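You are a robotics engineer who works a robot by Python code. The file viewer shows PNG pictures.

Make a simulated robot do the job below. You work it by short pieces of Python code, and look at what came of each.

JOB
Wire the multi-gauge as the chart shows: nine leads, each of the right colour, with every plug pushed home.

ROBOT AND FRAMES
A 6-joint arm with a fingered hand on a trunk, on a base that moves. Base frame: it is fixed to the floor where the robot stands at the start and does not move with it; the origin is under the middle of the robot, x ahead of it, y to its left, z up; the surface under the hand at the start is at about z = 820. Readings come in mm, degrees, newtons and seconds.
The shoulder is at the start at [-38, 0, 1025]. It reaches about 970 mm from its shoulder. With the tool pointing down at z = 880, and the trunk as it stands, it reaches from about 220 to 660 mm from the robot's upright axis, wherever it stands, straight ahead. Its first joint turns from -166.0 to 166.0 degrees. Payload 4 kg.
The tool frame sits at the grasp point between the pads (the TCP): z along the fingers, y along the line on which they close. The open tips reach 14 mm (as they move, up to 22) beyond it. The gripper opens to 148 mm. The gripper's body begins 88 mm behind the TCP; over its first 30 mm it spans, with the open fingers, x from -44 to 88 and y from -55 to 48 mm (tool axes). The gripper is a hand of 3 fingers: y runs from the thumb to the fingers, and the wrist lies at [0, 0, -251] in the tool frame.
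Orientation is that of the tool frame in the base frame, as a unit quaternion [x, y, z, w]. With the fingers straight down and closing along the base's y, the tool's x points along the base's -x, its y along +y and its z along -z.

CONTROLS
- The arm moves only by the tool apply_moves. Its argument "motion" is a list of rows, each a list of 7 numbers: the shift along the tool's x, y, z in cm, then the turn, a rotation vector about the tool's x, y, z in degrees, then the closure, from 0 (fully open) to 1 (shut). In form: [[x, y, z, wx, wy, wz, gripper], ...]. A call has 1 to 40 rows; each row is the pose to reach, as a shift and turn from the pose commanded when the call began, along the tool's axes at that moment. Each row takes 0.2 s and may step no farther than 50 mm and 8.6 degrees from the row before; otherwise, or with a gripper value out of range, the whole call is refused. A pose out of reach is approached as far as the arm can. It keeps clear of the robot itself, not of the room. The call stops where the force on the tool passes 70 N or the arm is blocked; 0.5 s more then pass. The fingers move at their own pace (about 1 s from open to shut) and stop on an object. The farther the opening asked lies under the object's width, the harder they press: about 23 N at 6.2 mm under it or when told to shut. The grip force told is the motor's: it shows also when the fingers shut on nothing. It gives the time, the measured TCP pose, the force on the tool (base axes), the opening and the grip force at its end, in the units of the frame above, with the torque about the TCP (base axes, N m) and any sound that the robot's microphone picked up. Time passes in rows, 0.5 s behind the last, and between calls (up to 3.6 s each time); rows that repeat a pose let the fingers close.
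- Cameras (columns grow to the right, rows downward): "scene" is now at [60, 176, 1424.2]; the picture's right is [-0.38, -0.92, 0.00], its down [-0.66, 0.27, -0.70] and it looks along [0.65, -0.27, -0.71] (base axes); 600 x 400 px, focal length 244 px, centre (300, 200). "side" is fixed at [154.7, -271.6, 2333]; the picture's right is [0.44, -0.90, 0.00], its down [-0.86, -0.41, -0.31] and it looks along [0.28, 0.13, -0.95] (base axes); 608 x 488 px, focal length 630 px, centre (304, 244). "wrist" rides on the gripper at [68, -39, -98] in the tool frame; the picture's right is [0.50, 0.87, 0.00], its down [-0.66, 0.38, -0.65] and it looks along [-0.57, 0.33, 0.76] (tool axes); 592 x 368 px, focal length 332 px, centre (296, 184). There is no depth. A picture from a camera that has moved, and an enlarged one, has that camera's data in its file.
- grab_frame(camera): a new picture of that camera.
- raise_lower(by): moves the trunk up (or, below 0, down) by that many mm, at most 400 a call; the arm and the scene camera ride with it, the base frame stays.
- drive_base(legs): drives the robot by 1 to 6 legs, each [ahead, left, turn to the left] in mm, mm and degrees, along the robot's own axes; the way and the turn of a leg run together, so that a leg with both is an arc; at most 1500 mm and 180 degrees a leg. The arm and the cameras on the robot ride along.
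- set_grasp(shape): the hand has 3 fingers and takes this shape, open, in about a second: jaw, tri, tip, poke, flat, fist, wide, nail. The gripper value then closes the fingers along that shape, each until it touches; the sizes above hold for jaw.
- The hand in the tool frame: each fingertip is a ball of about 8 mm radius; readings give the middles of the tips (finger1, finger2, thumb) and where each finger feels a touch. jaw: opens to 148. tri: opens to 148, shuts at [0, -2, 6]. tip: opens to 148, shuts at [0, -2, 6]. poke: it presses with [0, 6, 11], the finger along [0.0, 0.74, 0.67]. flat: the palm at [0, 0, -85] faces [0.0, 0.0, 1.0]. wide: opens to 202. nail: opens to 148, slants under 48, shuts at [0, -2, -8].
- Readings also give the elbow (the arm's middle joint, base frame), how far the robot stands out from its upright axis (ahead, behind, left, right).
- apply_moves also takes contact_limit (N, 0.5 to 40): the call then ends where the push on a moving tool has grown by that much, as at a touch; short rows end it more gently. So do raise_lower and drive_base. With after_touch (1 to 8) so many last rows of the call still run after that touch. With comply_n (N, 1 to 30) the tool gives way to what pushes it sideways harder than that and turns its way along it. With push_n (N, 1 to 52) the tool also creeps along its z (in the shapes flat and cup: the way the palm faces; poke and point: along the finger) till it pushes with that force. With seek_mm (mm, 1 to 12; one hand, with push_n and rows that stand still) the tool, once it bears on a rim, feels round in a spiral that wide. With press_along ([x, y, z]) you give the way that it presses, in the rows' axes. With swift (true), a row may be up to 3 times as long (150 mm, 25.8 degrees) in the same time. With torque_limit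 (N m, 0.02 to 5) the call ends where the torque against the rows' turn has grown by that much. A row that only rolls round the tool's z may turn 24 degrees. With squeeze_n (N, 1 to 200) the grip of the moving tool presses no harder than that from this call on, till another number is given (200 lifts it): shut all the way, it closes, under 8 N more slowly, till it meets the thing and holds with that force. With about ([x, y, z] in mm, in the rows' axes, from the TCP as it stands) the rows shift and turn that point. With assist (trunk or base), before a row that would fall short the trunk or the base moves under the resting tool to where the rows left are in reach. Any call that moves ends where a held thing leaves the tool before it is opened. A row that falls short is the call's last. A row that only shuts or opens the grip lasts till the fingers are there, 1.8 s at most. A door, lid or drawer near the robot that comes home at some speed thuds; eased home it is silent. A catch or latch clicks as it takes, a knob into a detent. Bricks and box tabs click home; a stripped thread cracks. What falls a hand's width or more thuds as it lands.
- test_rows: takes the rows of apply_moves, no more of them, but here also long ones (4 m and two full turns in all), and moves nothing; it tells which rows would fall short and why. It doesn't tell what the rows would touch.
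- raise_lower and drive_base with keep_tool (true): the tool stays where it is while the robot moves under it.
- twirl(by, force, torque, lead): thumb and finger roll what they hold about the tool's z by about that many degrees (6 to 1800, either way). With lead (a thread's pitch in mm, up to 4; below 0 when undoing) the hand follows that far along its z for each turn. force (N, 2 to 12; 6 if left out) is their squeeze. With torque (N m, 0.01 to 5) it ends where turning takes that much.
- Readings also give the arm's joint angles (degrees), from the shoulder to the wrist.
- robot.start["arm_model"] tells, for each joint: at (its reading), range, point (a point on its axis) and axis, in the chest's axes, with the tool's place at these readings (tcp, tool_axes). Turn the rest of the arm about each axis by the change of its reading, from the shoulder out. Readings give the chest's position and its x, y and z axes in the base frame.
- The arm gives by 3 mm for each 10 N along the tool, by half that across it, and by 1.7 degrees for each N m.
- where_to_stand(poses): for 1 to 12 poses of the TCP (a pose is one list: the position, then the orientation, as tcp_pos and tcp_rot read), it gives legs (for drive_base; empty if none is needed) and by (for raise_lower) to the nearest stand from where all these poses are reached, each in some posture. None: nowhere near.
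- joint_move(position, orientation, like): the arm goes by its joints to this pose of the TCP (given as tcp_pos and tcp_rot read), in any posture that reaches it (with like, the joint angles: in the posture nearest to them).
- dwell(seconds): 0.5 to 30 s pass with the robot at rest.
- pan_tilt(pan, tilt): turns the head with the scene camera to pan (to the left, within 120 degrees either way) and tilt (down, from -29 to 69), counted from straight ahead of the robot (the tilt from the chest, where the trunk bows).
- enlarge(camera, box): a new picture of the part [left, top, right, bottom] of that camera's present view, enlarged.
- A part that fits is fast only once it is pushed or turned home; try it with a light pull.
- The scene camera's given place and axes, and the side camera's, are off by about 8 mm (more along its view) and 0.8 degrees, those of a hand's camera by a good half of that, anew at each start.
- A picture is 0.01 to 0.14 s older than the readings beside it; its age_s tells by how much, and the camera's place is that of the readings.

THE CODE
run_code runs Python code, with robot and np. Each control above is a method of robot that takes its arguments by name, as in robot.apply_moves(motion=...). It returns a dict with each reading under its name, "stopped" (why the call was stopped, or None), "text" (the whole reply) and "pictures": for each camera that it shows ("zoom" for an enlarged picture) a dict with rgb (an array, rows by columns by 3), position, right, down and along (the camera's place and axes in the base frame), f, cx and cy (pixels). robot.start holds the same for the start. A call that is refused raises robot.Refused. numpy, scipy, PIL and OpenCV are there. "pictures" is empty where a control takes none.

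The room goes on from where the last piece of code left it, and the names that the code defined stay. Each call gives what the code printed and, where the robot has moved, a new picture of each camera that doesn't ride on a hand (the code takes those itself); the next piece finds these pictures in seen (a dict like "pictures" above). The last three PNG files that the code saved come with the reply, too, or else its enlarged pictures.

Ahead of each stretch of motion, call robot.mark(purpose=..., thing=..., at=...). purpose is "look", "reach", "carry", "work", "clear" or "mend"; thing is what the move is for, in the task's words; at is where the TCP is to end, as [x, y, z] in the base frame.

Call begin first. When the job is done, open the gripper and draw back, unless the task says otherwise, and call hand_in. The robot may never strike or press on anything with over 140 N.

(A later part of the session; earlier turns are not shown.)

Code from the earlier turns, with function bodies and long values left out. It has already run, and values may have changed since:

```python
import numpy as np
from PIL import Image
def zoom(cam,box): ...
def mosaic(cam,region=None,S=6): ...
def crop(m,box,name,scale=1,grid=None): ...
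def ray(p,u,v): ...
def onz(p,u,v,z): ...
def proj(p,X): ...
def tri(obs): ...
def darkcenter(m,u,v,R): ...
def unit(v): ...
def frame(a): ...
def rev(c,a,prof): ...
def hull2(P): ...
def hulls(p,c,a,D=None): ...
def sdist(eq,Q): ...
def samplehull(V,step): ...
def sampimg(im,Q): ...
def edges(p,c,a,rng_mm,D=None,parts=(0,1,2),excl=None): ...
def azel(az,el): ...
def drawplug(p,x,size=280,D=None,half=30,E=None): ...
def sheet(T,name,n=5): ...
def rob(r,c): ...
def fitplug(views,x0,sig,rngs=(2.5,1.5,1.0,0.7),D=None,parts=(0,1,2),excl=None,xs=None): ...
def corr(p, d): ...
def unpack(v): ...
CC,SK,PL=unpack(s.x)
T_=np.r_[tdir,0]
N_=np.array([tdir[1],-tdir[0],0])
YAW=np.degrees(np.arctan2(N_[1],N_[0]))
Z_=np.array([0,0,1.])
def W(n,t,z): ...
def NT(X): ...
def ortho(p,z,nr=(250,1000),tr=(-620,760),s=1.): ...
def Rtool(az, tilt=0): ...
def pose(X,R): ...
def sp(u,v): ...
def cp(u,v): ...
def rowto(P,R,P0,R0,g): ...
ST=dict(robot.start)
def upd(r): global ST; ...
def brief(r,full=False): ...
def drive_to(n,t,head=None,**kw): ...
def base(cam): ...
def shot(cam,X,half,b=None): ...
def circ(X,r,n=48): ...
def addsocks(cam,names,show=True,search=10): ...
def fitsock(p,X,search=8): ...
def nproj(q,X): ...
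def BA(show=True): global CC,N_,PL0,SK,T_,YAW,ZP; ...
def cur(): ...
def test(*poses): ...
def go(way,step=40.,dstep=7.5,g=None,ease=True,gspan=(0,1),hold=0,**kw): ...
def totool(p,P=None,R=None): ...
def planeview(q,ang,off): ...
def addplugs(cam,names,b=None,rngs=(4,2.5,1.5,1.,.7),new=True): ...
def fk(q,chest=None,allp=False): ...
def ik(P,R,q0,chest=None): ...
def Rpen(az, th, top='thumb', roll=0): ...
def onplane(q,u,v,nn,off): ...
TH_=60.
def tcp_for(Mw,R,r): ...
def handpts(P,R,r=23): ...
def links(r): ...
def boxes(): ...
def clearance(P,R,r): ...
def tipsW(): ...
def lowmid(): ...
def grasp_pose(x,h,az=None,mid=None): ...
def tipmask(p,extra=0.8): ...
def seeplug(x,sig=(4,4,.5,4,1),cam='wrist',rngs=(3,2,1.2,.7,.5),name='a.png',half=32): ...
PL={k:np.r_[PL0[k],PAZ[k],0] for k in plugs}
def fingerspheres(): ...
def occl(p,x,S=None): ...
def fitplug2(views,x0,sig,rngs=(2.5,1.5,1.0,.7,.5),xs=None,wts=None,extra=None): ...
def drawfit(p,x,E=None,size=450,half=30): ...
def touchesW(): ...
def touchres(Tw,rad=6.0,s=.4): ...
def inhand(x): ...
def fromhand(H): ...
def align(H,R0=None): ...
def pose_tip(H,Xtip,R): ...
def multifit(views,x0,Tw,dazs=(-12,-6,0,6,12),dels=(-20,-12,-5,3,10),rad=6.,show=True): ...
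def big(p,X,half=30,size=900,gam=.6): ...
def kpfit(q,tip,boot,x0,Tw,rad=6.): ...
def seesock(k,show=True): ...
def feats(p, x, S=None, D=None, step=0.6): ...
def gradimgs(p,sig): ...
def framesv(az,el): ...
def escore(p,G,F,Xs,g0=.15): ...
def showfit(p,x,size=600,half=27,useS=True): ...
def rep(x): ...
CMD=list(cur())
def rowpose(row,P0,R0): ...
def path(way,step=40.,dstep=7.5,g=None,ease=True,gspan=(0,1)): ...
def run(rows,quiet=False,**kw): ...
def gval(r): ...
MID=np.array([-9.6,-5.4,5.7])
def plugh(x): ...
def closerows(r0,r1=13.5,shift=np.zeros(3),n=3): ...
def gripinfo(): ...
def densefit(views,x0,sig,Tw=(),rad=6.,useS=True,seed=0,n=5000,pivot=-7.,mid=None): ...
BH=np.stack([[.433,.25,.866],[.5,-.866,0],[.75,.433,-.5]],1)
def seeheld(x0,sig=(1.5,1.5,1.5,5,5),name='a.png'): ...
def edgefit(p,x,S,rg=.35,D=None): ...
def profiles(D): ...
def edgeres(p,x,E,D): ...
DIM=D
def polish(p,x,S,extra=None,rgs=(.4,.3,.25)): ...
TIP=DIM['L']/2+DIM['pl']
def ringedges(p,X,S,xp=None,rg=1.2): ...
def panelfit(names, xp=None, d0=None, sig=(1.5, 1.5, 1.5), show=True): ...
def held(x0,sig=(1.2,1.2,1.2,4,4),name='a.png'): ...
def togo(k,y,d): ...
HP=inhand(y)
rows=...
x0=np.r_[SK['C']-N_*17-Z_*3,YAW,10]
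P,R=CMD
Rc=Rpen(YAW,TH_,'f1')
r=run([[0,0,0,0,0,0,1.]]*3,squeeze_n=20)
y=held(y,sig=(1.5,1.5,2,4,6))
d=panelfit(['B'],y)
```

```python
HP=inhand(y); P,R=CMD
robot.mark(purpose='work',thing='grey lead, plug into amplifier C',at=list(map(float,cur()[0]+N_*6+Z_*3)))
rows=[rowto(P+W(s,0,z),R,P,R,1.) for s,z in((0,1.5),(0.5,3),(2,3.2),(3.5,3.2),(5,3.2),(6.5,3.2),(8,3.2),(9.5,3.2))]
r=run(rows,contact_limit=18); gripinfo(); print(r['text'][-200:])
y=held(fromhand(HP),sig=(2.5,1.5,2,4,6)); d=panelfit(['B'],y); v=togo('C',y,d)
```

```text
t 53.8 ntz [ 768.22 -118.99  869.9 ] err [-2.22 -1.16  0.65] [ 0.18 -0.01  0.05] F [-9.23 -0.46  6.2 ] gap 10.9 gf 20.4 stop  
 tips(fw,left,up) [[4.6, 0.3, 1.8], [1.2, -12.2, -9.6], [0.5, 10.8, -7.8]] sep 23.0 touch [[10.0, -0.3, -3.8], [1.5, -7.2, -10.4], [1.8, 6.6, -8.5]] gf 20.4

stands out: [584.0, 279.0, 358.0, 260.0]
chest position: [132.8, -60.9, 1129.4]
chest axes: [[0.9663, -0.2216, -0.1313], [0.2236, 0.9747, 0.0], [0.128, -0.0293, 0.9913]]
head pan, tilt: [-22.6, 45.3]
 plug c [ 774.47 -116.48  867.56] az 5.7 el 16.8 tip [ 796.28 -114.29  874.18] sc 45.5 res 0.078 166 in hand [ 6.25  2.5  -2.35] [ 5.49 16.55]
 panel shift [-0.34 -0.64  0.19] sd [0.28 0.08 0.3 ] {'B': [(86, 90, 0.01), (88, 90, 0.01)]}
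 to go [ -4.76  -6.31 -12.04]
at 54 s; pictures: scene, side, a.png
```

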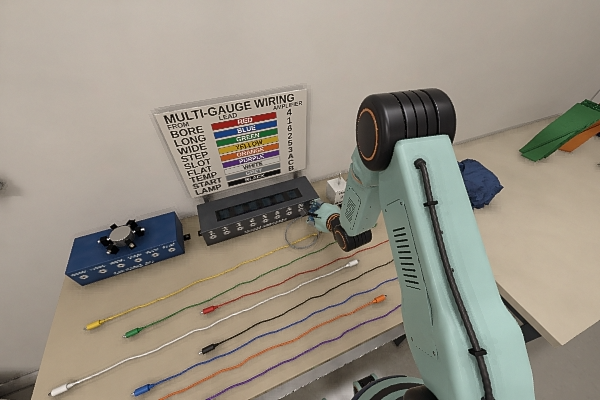

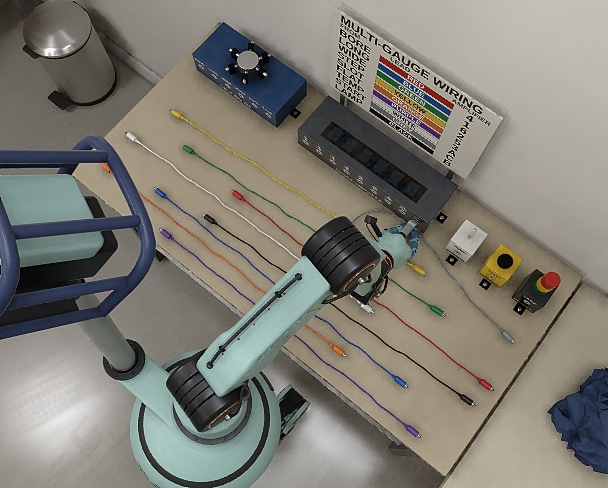

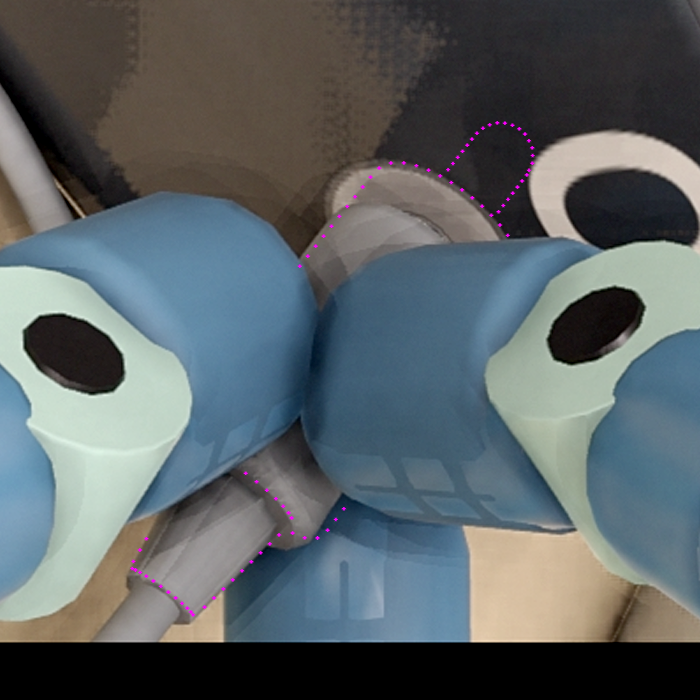

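```python
def insock(k,d,name='a.png',dep=(2,10.5),useS=True,p=None):
    Xm=SK[k]+W(*d); pw=p or shot('wrist',Xm-N_*15,26); S=fingerspheres() if useS else None; rng=np.random.default_rng(0)
    def toX(U):
        az=U[:,1]+YAW; A=framesv(az,U[:,2])[:,0]; return np.c_[Xm+np.outer(U[:,3],T_)+np.outer(U[:,4],Z_)+A*(U[:,:1]-TIP),az,U[:,2]]
    n=6000; U=np.c_[rng.uniform(*dep,n*4),rng.normal(0,5,n*4),rng.normal(3,6,n*4),rng.normal(0,.3,(n*4,2))]; best=toX(np.array([[7,0,3,0,0.]]))[0]
    for it,(bl,jit) in enumerate(((.5,.4),(.4,.3),(.3,.2),(.2,.1),(.15,.05),(.12,.03),(.12,.01))):
        F=feats(pw,best,S); m=F[2]!=1; F=(F[0][m],F[1][m],F[2][m],F[3]); X=toX(U)
        sc=escore(pw,gradimgs(pw,max(.9,bl*F[3])),F,X).sum(1)-.5*((U[:,3:]/.25)**2).sum(1); o=np.argsort(-sc)[:max(12,200>>it)]; best=X[o[0]]; El=U[o]
        U=np.vstack([El,El[rng.integers(len(El),size=n)]+rng.normal(size=(n,5))*[1.5,4,4,.3,.3]*jit])
    u=El[0]; print(f' in socket {k}: depth {u[0]:.1f} az {u[1]:.1f} el {u[2]:.1f} off {u[3:]} score {sc[o[0]]:.0f}/{len(F[0])}')
    if name: Image.fromarray(showfit(pw,best,700,useS=useS)).save(name)
    return best,u
y,u=insock('C',d); H=inhand(y); print(H[0]@BH)
```

```text
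in socket C: depth 7.7 az 0.7 el 6.2 off [ 0.22 -0.15] score 47/83
[ 8.21 -1.62 -9.55]
at 54 s; pictures: a.png
```

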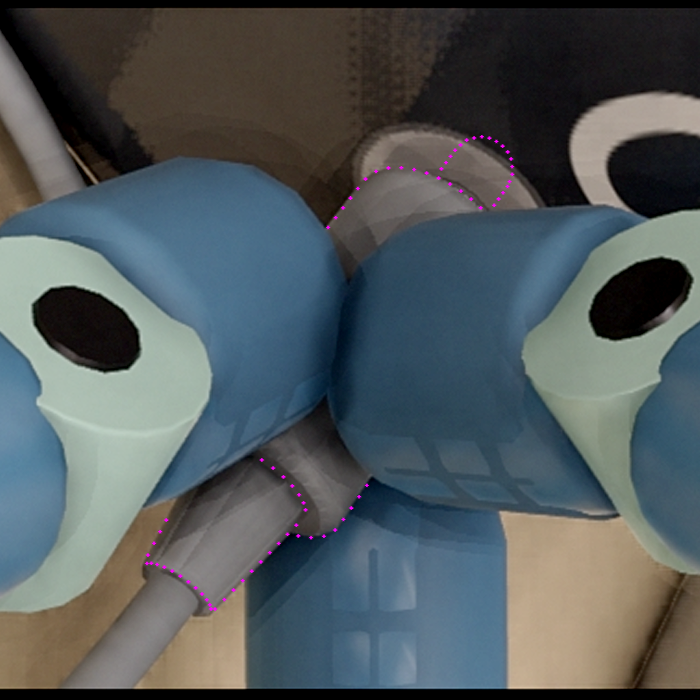

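```python
P,R=CMD
rows=[rowto(P+W(-1,0,0.5),R,P,R,1.)]*3
r=run(rows,squeeze_n=7); gripinfo(); print(r['text'][:400])
d=panelfit(['B'],y); y,u=insock('C',d); H=inhand(y); print(H[0]@BH)
```

```text
t 54.9 ntz [ 766.74 -118.81  870.  ] err [-2.7  -0.98  0.25] [0.15 0.14 0.02] F [-6.2   0.64  1.7 ] gap 10.5 gf 7.4 stop  
 tips(fw,left,up) [[6.6, 0.3, 3.6], [1.3, -12.8, -10.1], [1.7, 11.1, -8.8]] sep 23.9 touch [[10.2, -1.1, -4.1], [0.6, -9.2, -11.3], [1.3, 5.2, -9.5]] gf 7.4
time_s: 54.9
tcp_pos: [721.3, -285.9, 870.0]
tcp_rot: [0.857, 0.129, 0.465, 0.181]
wrist_force: [-5.9, 2.0, 1.7]
mean force: [-6.64, 1.77, 2.28]
moment: [0.02, 0.01, 0.02]
finger_gap: 10.5
gripper_force: 7.4
shape: jaw
fingertips: [[5.7, 2.9, 3.9], [-13.4, 7.0, 6.2], [-0.3, -13.0, 5.9]]
touch: [[0.8, 1.7, 10.9], [-12.8, 3.2, 6.2], [-3.9, -8.3, 5.9]]
joint angles: [13.0, 43.0, 0.0, 123.5, -15.1, -5
 panel shift [-0.95 -0.53  0.11] sd [0.28 0.08 0.3 ] {'B': [(86, 90, 0.01), (88, 90, 0.01)]}
 in socket C: depth 8.4 az 1.9 el 6.8 off [ 0.1  -0.12] score 50/88
[ 9.81 -2.07 -9.75]
at 55 s; pictures: scene, side, a.png
```

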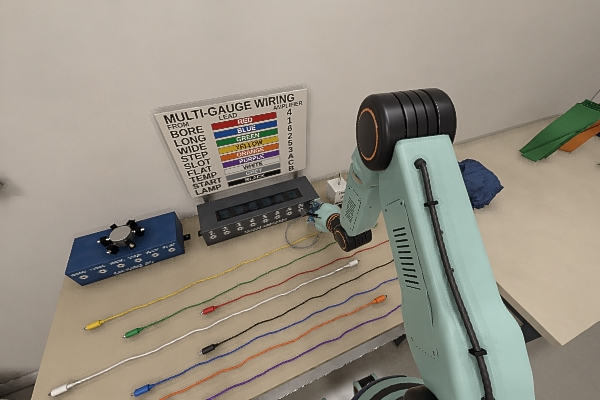

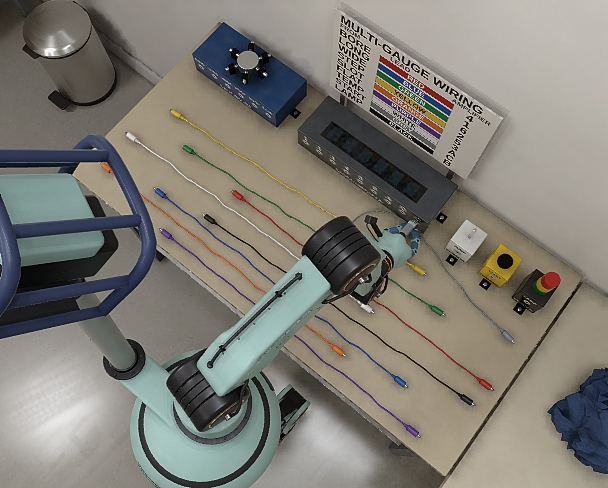

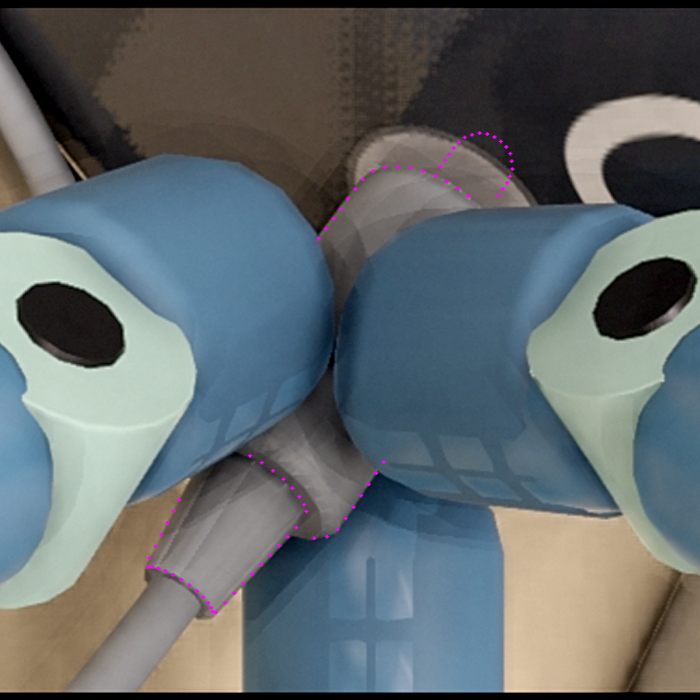

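```python
P,R=CMD
rows=[rowto(P+W(s,t,z),R,P,R,1.) for s,t,z in((0,.3,1.2),(.5,.6,2.4),(1.5,.6,2.6),(1.5,.6,2.6),(1.5,.6,2.6))]
r=run(rows); gripinfo(); print(NT(r['mean force']),[l for l in r['text'].split('\n') if 'sound' in l or 'click' in l])
d=panelfit(['B'],y); y,u=insock('C',d,dep=(6,11)); H=inhand(y); print(H[0]@BH)
```

```text
t 56.0 ntz [ 767.24 -118.29  869.9 ] err [-3.7  -1.06 -2.45] [0.27 0.45 0.07] F [-8.11 -0.41  0.  ] gap 12.1 gf 7.5 stop  
 tips(fw,left,up) [[6.6, 0.3, 3.6], [0.0, -12.2, -10.1], [1.7, 11.1, -8.8]] sep 23.3 touch [[6.0, -1.3, -3.0], [1.1, -7.2, -10.1], [0.9, 6.1, -10.2]] gf 7.5
[-7.72 -0.63  0.01] []
 panel shift [-0.19 -1.35  1.16] sd [0.28 0.08 0.31] {'B': [(86, 90, 0.01), (86, 90, 0.01)]}
 in socket C: depth 8.3 az -0.3 el 1.2 off [ 0.03 -0.2 ] score 53/99
[ 9.84 -2.95 -7.21]
at 56 s; pictures: scene, side, a.png
```

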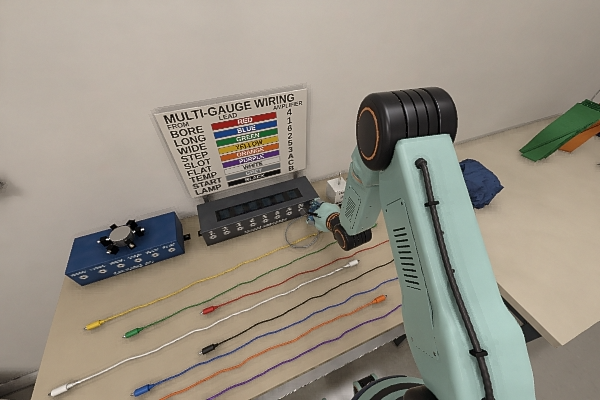

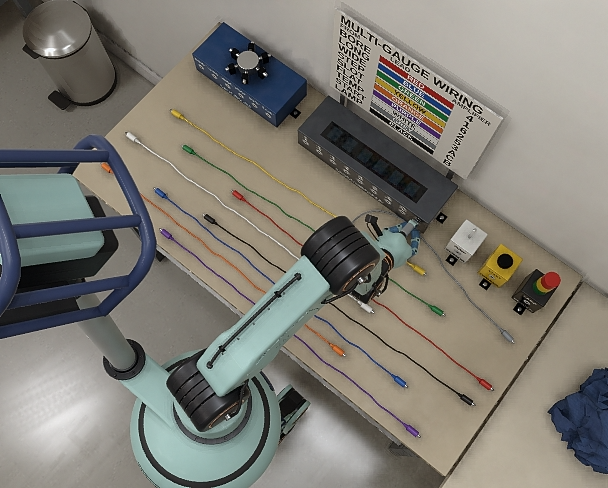

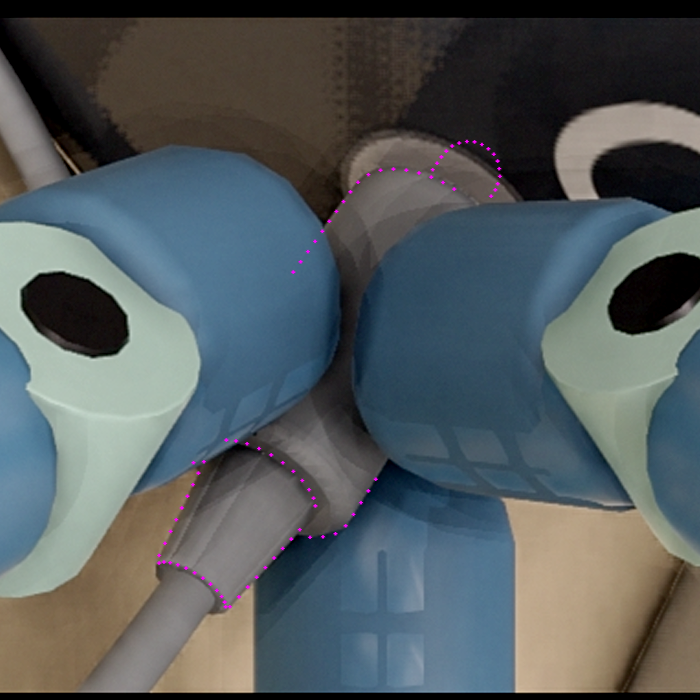

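```python
P,R=CMD
rows=[rowto(P+W(s,0,z),R,P,R,1.) for s,z in((0,0),(0,0),(1,0.2),(2,.4),(3,.6),(4,.8),(5,1),(5,1),(5,1))]
r=run(rows,squeeze_n=16); gripinfo(); print(NT(r['mean force']),[l for l in r['text'].split('\n') if 'sound' in l or 'click' in l])
d=panelfit(['B'],y); y,u=insock('C',d,dep=(6,11)); H=inhand(y); print(H[0]@BH)
```

```text
t 58.3 ntz [ 771.57 -118.85  873.1 ] err [-4.37 -1.61 -0.25] [0.27 0.45 0.07] F [-12.96  -1.2    0.8 ] gap 12.1 gf 15.7 stop  
 tips(fw,left,up) [[3.5, -0.2, 1.6], [0.0, -12.4, -9.5], [1.5, 10.5, -8.0]] sep 22.9 touch [[8.7, -0.5, -4.7], [0.5, -6.8, -9.7], [0.7, 5.5, -7.6]] gf 15.7
[-13.02  -0.88   1.06] []
 panel shift [-1.45 -0.3  -0.78] sd [0.27 0.08 0.31] {'B': [(86, 90, 0.01), (88, 90, -0.02)]}
 in socket C: depth 11.9 az 5.2 el 6.5 off [0.05 0.05] score 38/68
[  8.04  -2.42 -13.06]
at 58 s; pictures: scene, side, a.png
```

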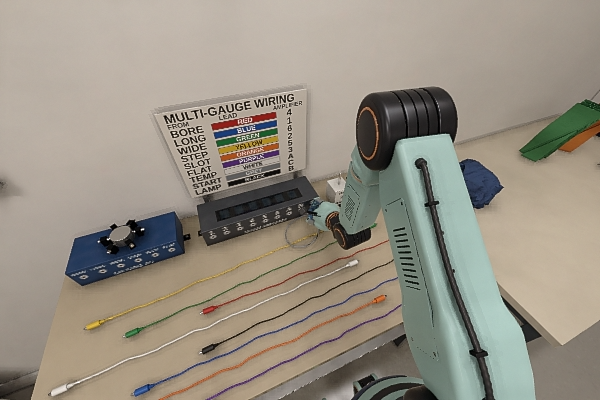

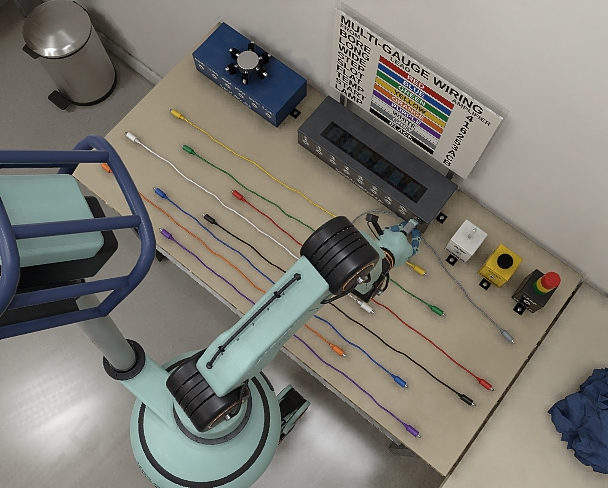

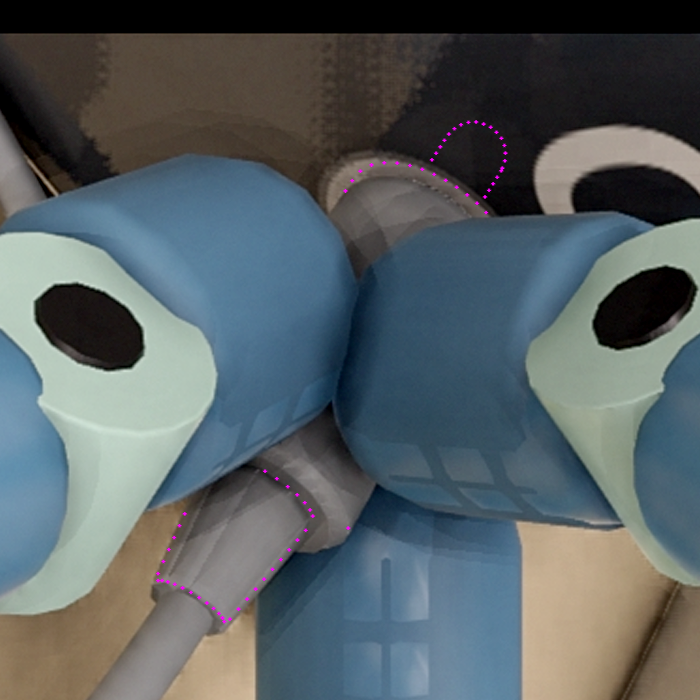

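```python
P,R=CMD
rows=[rowto(P+W(s,0,z),R,P,R,1.) for s,z in((-2.5,-.4),(-5,-.8),(-7,-1),(-8.5,-1),(-8.5,-1),(-8.5,-1))]
r=run(rows,squeeze_n=8); gripinfo(); print(NT(r['mean force']))
d=panelfit(['B'],y); y,u=insock('C',d,dep=(6,11)); H=inhand(y); print(H[0]@BH)
```

```text
t 59.7 ntz [ 769.03 -117.58  871.8 ] err [ 1.58 -0.35 -0.55] [ 0.24  0.04 -0.06] F [ 1.23  0.9  -0.5 ] gap 11.3 gf 8.3 stop  
 tips(fw,left,up) [[5.9, -0.4, 1.8], [0.0, -12.4, -9.5], [1.0, 11.6, -8.3]] sep 24.0 touch [[6.4, -1.7, -4.1], [1.5, -8.0, -10.1], [1.1, 6.5, -10.1]] gf 8.3
[ 1.33 -0.56 -0.07]
 panel shift [ 0.7  -0.11  0.15] sd [0.27 0.08 0.3 ] {'B': [(86, 90, 0.01), (87, 90, -0.02)]}
 in socket C: depth 12.1 az 5.5 el 9.4 off [0.21 0.02] score 38/73
[ 12.97  -3.33 -11.4 ]
at 60 s; pictures: scene, side, a.png
```

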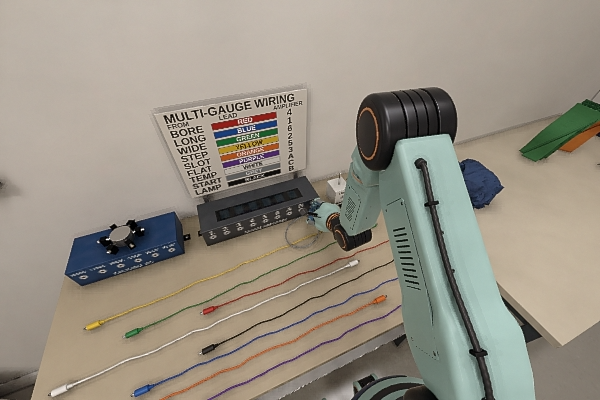

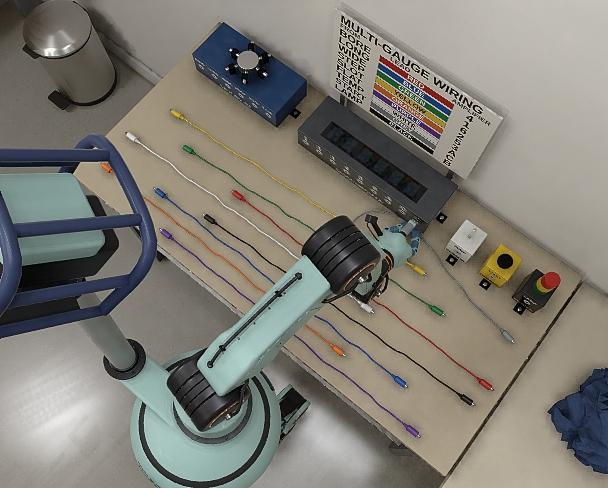

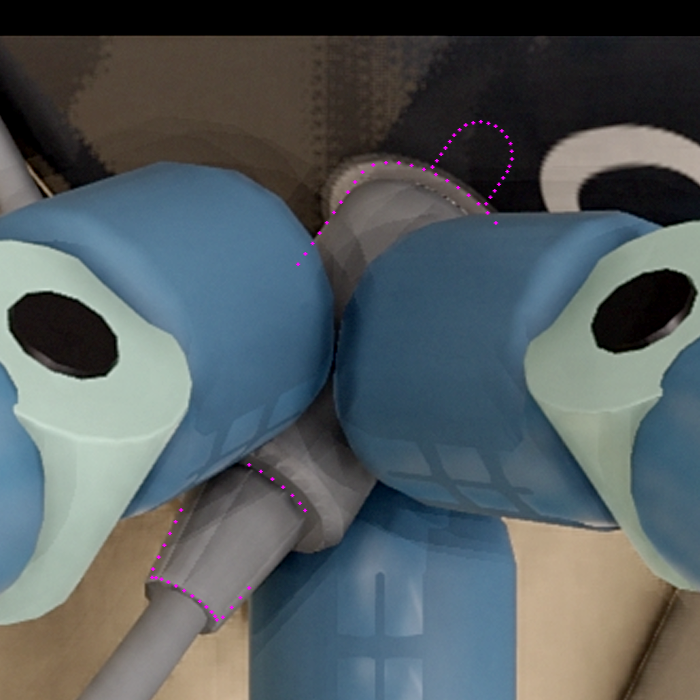

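```python
P,R=CMD
r=run([rowto(P+W(s,0,0),R,P,R,1.) for s in(-1.5,-2.5,-2.5,-2.5)]); print(NT(r['mean force']))
robot.mark(purpose='clear',thing='grey lead, plug in amplifier C',at=list(map(float,CMD[0]+W(-12,0,10))))
P,R=CMD
r=run([rowto(P+W(s,0,z),R,P,R,g) for s,z,g in((1.5,0,gval(12)),(1,.5,gval(16)),(-3,4,gval(19)),(-10,10,gval(21.5)))]); gripinfo()
d=panelfit(['B'],y); y,u=insock('C',d,dep=(6,10.4)); y2=held(y,name='b.png'); togo('C',y2,d)
Image.fromarray(shot('wrist',SK['C']-N_*12,22)['rgb']).save('w.png')
```

```text
t 60.6 ntz [ 767.06 -118.85  871.5 ] err [ 2.12 -1.61 -0.85] [ 0.18 -0.01  0.05] F [ 5.51  0.12 -1.6 ] gap 11.5 gf 8.1 stop  
[ 4.95 -0.49 -1.44]
t 62.3 ntz [ 754.12 -118.3   881.6 ] err [-0.83 -1.07 -0.75] [0.27 0.02 0.11] F [-0.29 -0.07  0.5 ] gap 28.3 gf 0.0 stop  
 tips(fw,left,up) [[14.5, 0.3, 15.5], [-0.7, -18.3, -11.5], [-1.8, 18.5, -11.9]] sep 36.8 touch [] gf 0.0
 panel shift [-1.02 -1.8   0.78] sd [0.31 0.08 0.33] {'B': [(86, 90, 0.01), (86, 90, 0.01)]}
 in socket C: depth 10.6 az 2.4 el 3.7 off [0.08 0.06] score 93/167
 plug c [ 777.48 -121.66  862.72] az 0.5 el 0.9 tip [ 800.37 -121.45  863.08] sc 94.5 res 0.033 274 in hand [ 23.36  -3.49 -18.86] [0.43 0.92]
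 to go [-9.53 -0.31 -0.34]
at 62 s; pictures: scene, side, a.png, b.png, w.png
```

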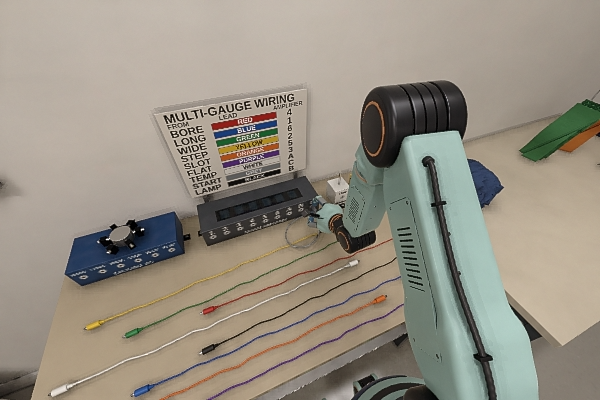

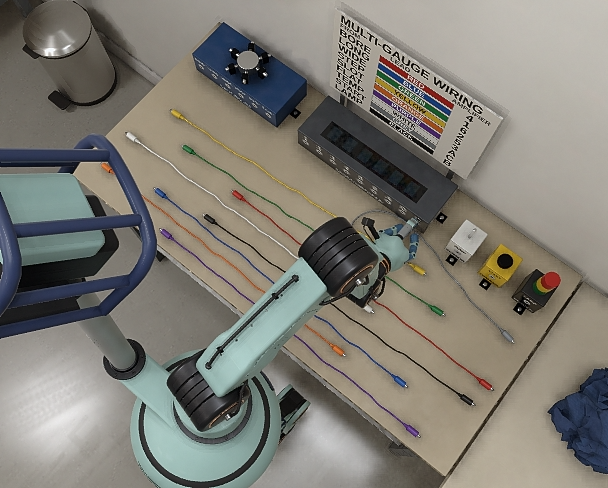

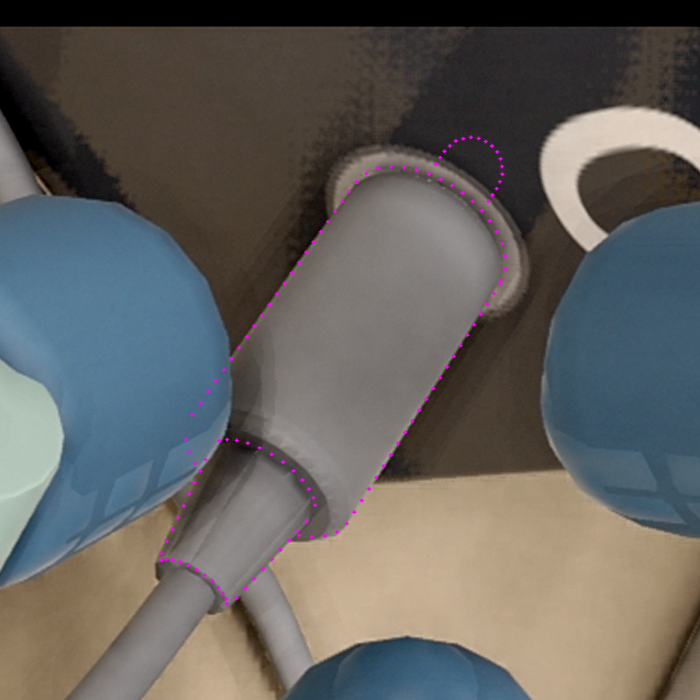

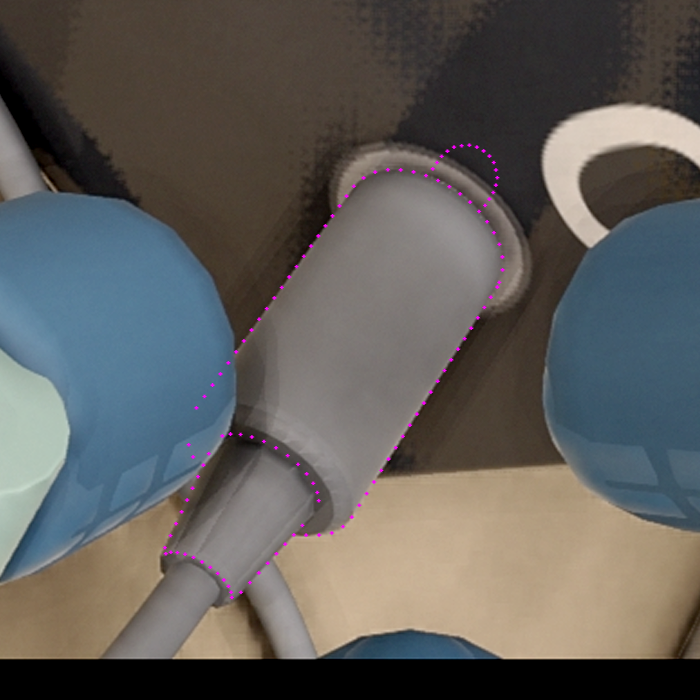

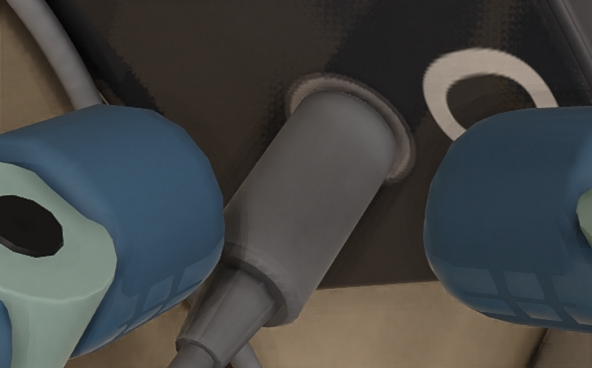

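```python
DONE={'C':'grey'}
def locate(k,guess=None,sig=(3,3,.3,5,.5),use=('side','scene'),name='a.png'):
    x0=np.array(PL[k] if guess is None else guess,float); out=[]; T=[]
    for c in use:
        p=shot(c,x0[:3],32)
        if p is None: continue
        x,sc,q=densefit([p],x0,sig,useS=False,pivot=0); n=sum(b for a,b in q[0]); print(c,k,rep(x),round(sc/max(n,1),2)); out.append((sc/max(n,1),x)); T.append(showfit(p,x,400,35,False))
    if name: sheet(T,name,len(T))
    PL[k]=max(out,key=lambda v:v[0])[1]; return PL[k]
def chk(rows,r=None):
    worst={}
    for i,row in enumerate(rows):
        P,R=rowpose(row,*CMD); rr=8+74.1*(1-row[6]) if r is None else r
        for k,v in clearance(P,R,max(rr,10)).items():
            if k not in worst or v[0]<worst[k][0]: worst[k]=(float(v[0]),v[1],i)
    print(len(rows),'rows; clearance',worst,'|',robot.test_rows(motion=rows)['text'].split('\n')[0][:300])
def pregrasp(x,back=20,h=17):
    P,R=grasp_pose(x,h,mid=MID); return P-azel(x[3],0)*back,R
PINCH=5.5
x=locate('greyR',np.r_[W(697,-456,ZP),YAW-97,0])
Pp,Rp=pregrasp(x)
way=[(W(738,-130,915),Rpen(YAW-6,TH_,'f1')),(W(700,-270,925),Rpen(YAW-55,TH_,'f1')),(Pp+Z_*35-azel(x[3],0)*25,Rpen(x[3]+5,TH_,'f1')),(Pp,Rp)]
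rows=path(way,step=35,dstep=7); chk(rows)
```

```text
side greyR c [ 706.62 -456.28  828.72] az -100.2 el 0.1 tip [ 702.57 -478.82  828.78] 0.45
scene greyR c [ 710.43 -460.61  828.8 ] az -96.9 el -0.0 tip [ 707.67 -483.34  828.79] 0.2
18 rows; clearance {'amp': (16.5, 0, 0), 'table': (14.1, 21, 17), 'START': (13.2, 56, 15), 'LAMP': (23.4, 56, 17)} | every row is in reach
at 62 s; pictures: scene, side, a.png
```

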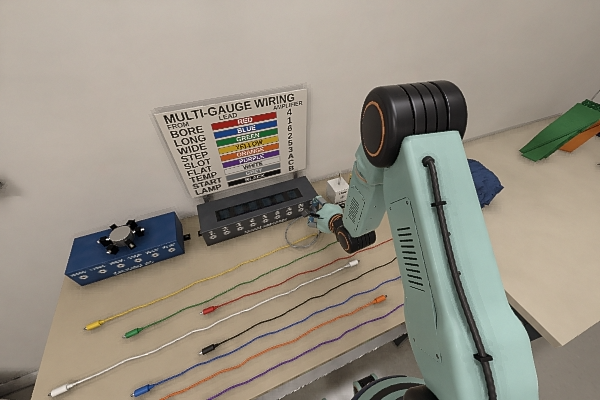

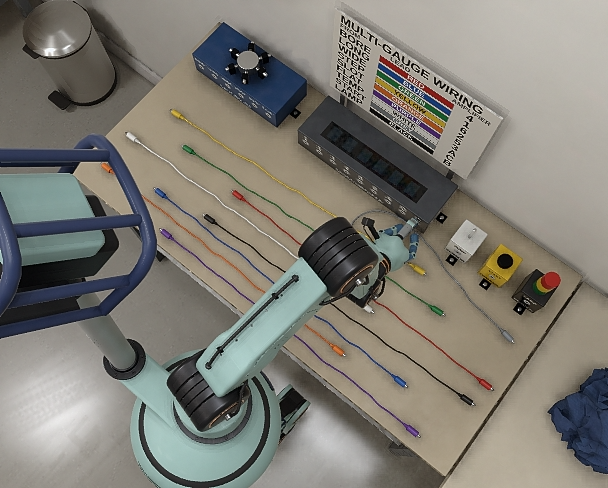

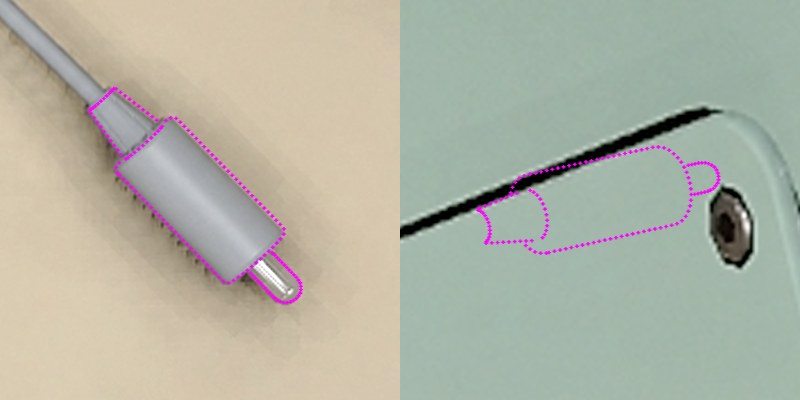

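```python
ZTOUCH=829.4
robot.mark(purpose='reach',thing='grey lead, right plug',at=list(map(float,grasp_pose(x,0,mid=MID)[0])))
r=run(rows)
def seetable(k,sig=(2.5,2.5,.8,3,1.),name='a.png'):
    x0=PL[k]; pw=shot('wrist',x0[:3],32); xs,sc,q=densefit([pw],x0,sig,pivot=0)
    y,m,n,sdv=polish(pw,xs,fingerspheres(),extra=lambda v:np.r_[(v[2]-x0[2])/sig[2],(v[4]-x0[4])/sig[4]])
    print(' table',k,rep(y),'moved',NT(y[:3]-x0[:3]),round(y[3]-x0[3],1),'sc',sc,'res',m,n)
    if name: Image.fromarray(showfit(pw,y,600,32)).save(name)
    return y
xg=seetable('greyR')
```

```text
t 66.4 ntz [ 713.23 -431.37  857.5 ] err [ 1.62 -2.06 -0.56] [ 0.12  0.14 -0.05] F [-0.78  0.74 -1.2 ] gap 26.6 gf 0.1 stop  
 table greyR c [ 707.97 -456.91  830.66] az -99.4 el 0.6 tip [ 704.22 -479.5   830.91] moved [ 1.34 -0.63  1.94] 0.8 sc 73.5 res 0.04 245
at 66 s; pictures: scene, side, a.png
```

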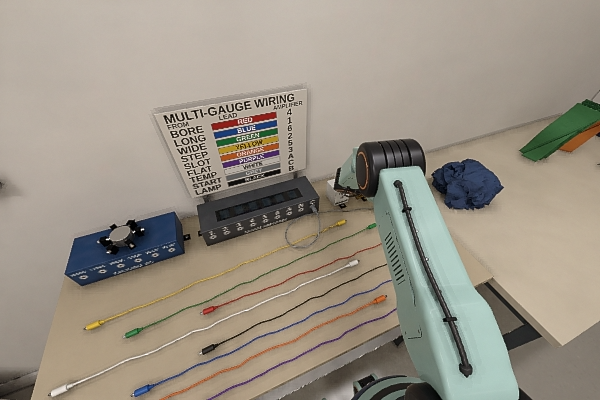

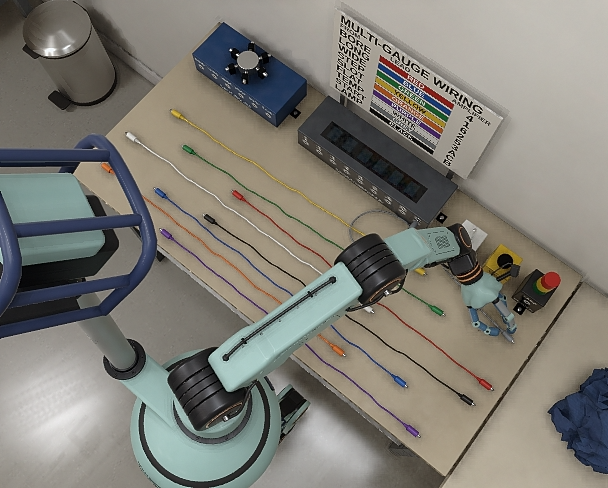

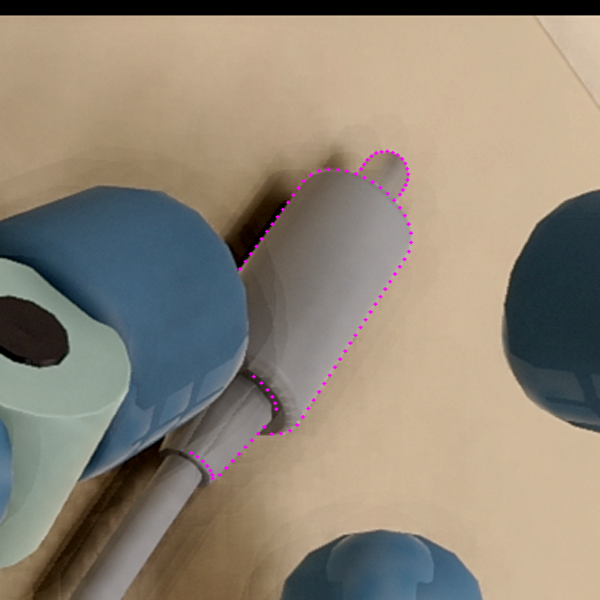

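```python
def descend(x,over=3.5,lim=6):
    R=Rpen(x[3],TH_,'f1'); Mw=x[:3]-azel(*x[3:])*(DIM['L']/2-PINCH); Mw[2]+=1.3
    P=Mw-R@MID; P=CMD[0]+(P-cur()[0]); a=azel(x[3],0)
    rows=path([(P+Z_*9-a*3,R),(P+Z_*3,R),(P-Z_*over,R)],step=5,dstep=3,ease=False)
    r=run(rows,contact_limit=lim); gripinfo()
    pw=shot('wrist',x[:3],28); xs,sc,q=densefit([pw],x,[1.5,1.5,1.5,3,1.5],pivot=0); y,m,n,sdv=polish(pw,xs,fingerspheres()); H=inhand(y)
    print(' at table',rep(y),'sc',sc,m,n,'in hand',H[0]@BH,np.degrees(H[1]@BH)[1:]); Image.fromarray(showfit(pw,y,600,30)).save('a.png')
    return y
y=descend(xg)
```

```text
t 67.9 ntz [ 707.54 -448.76  841.3 ] err [-0.14 -1.21 -0.02] [ 0.07 -0.02 -0.2 ] F [1.83 0.52 2.  ] gap 26.6 gf 0.0 stop  
 tips(fw,left,up) [[16.9, -0.4, 15.3], [-0.4, -18.8, -12.3], [0.1, 18.3, -12.6]] sep 37.2 touch [None, None, [6.1, 18.1, -21.2]] gf 0.0
 at table c [ 709.44 -455.24  828.93] az -99.4 el 0.6 tip [ 705.71 -477.83  829.18] sc 107.0 0.035 276 in hand [  6.08   2.95 -12.36] [0.23 0.71]
at 68 s; pictures: scene, side, a.png
```

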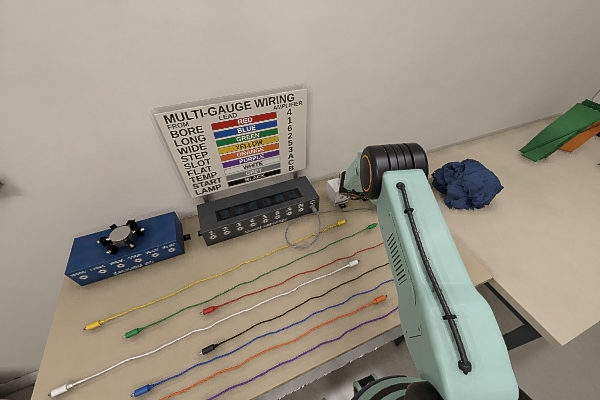

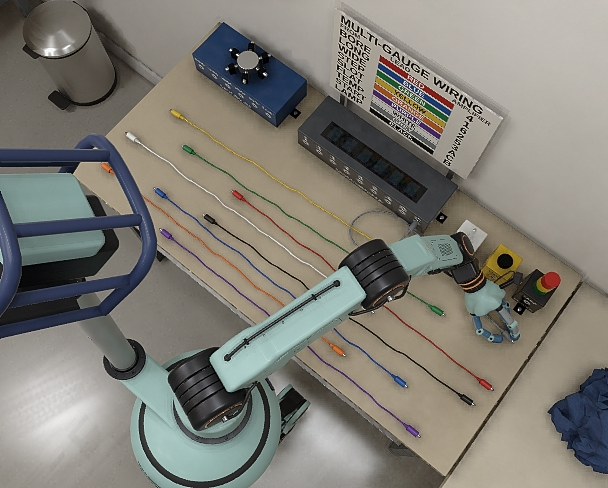

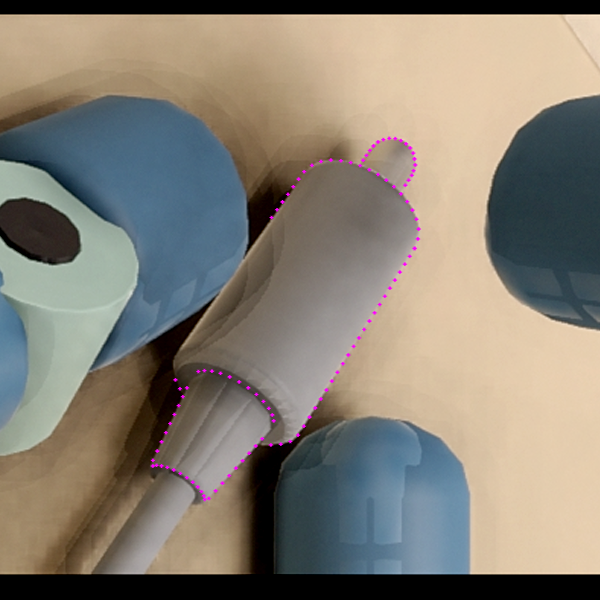

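```python
def unbias(p,y):
    y=y.copy(); y[:3]+=0.011*(y[:3]-p['position']); return y
def held(x0,sig=(1.5,1.5,1.5,4,4),name='a.png'):
    pw=shot('wrist',x0[:3]+azel(*x0[3:])*2,26); S=fingerspheres()
    xs,sc,q=densefit([pw],x0,sig); y,m,n,sdv=polish(pw,xs,S,extra=lambda v:(v-xs)/[1.5,1.5,1.5,3,3])
    if name: Image.fromarray(showfit(pw,y,600)).save(name)
    y=unbias(pw,y); H=inhand(y)
    print(' plug',rep(y),'sc',sc,'res',m,n,'in hand',H[0]@BH,np.degrees(H[1]@BH)[1:])
    return y
def close(y,down=1.5,sq=8):
    P,R=cur(); H=inhand(y); h=H[0]@BH; t=np.array(ST['fingertips'])@BH; a,e1,_=frame(azel(y[3],0))
    lat=h[1]-(t[1,1]+t[2,1])/2; fw=h[0]-(DIM['L']/2-PINCH)-(t[1,0]+t[2,0])/2
    r0=float(np.mean([np.hypot(*v[:2]) for v in ST['fingertips'][1:]]))
    r=run(closerows(r0,shift=e1*np.clip(lat,-3,3)+a*np.clip(fw,-3,3)-Z_*down),squeeze_n=sq); gripinfo()
    y=y.copy(); return held(y,name='a.png')
y=unbias(corr(base('wrist'),CC['wrist']),y); y=close(y); HP=inhand(y)
HN=(BH@np.array([H_:=float((HP[0]@BH)[0])+.7,-.7,-9.3]),BH[:,0])
k='START'; Rf=Rpen(YAW,TH_,'f1'); Pf,_=pose_tip(HN,SK[k]-N_*7,Rf); P,R=CMD
way=[(P+Z_*14,R),(P+Z_*50+W(-15,10,0),Rpen(y[3]+12,TH_,'f1')),(W(700,-375,895),Rpen(YAW-35,TH_,'f1')),(Pf+W(-18,0,8),Rpen(YAW-3,TH_,'f1')),(Pf,Rf)]
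rows=path(way,step=22,dstep=6); chk(rows)
```

```text
t 69.2 ntz [ 711.59 -446.71  836.6 ] err [ 0.99 -1.72  0.25] [ 0.1  -0.03  0.09] F [0.46 1.13 2.9 ] gap 20.8 gf 8.1 stop  
 tips(fw,left,up) [[9.0, -0.4, 8.7], [0.1, -12.8, -5.1], [0.3, 11.3, -7.7]] sep 24.1 touch [None, [0.0, -7.6, -7.6], [2.5, 8.8, -12.3]] gf 8.1
 plug c [ 709.41 -456.17  827.76] az -98.5 el 0.9 tip [ 706.04 -478.82  828.14] sc 74.0 res 0.042 197 in hand [ 9.7  -0.62 -8.82] [0.86 1.04]
20 rows; clearance {'START': (20.1, 0, 19), 'STARTtop': (20.7, 63, 0), 'LAMP': (20.5, 56, 0), 'LAMPtop': (23.8, 63, 0), 'table': (3.2, 27, 0)} | every row is in reach
at 69 s; pictures: scene, side, a.png
```

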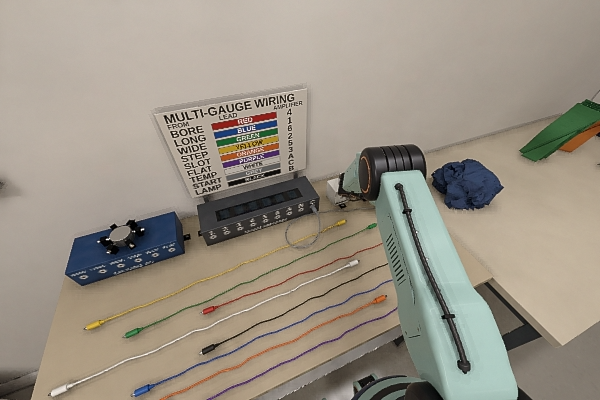

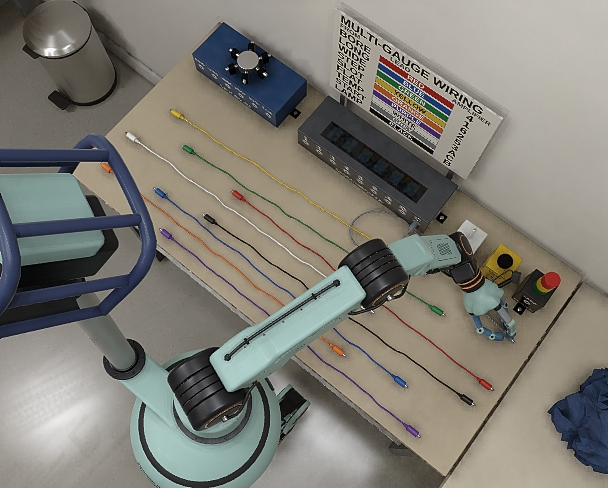

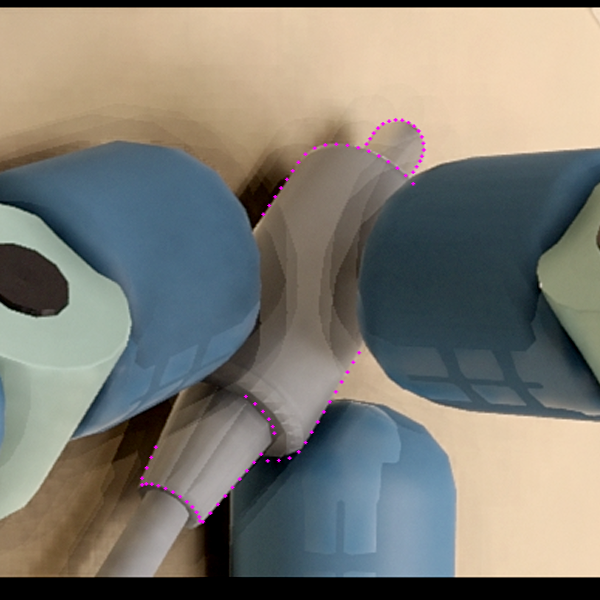

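```python
def overview(name='a.png',cam='scene',S=3,nr=(340,900),tr=(-540,690),s=1.1,z=None):
    m=corr(mosaic(cam,S=S),CC[cam]); im=ortho(m,(ZP-4) if z is None else z,nr=nr,tr=tr,s=s); Image.fromarray(im).save(name); return m
m=overview('a.png','scene'); m=overview('b.png','side')
Image.fromarray(shot('scene',W(710,-70,835),110)['rgb']).save('c.png')
```

```text
at 69 s; pictures: a.png, b.png, c.png
```

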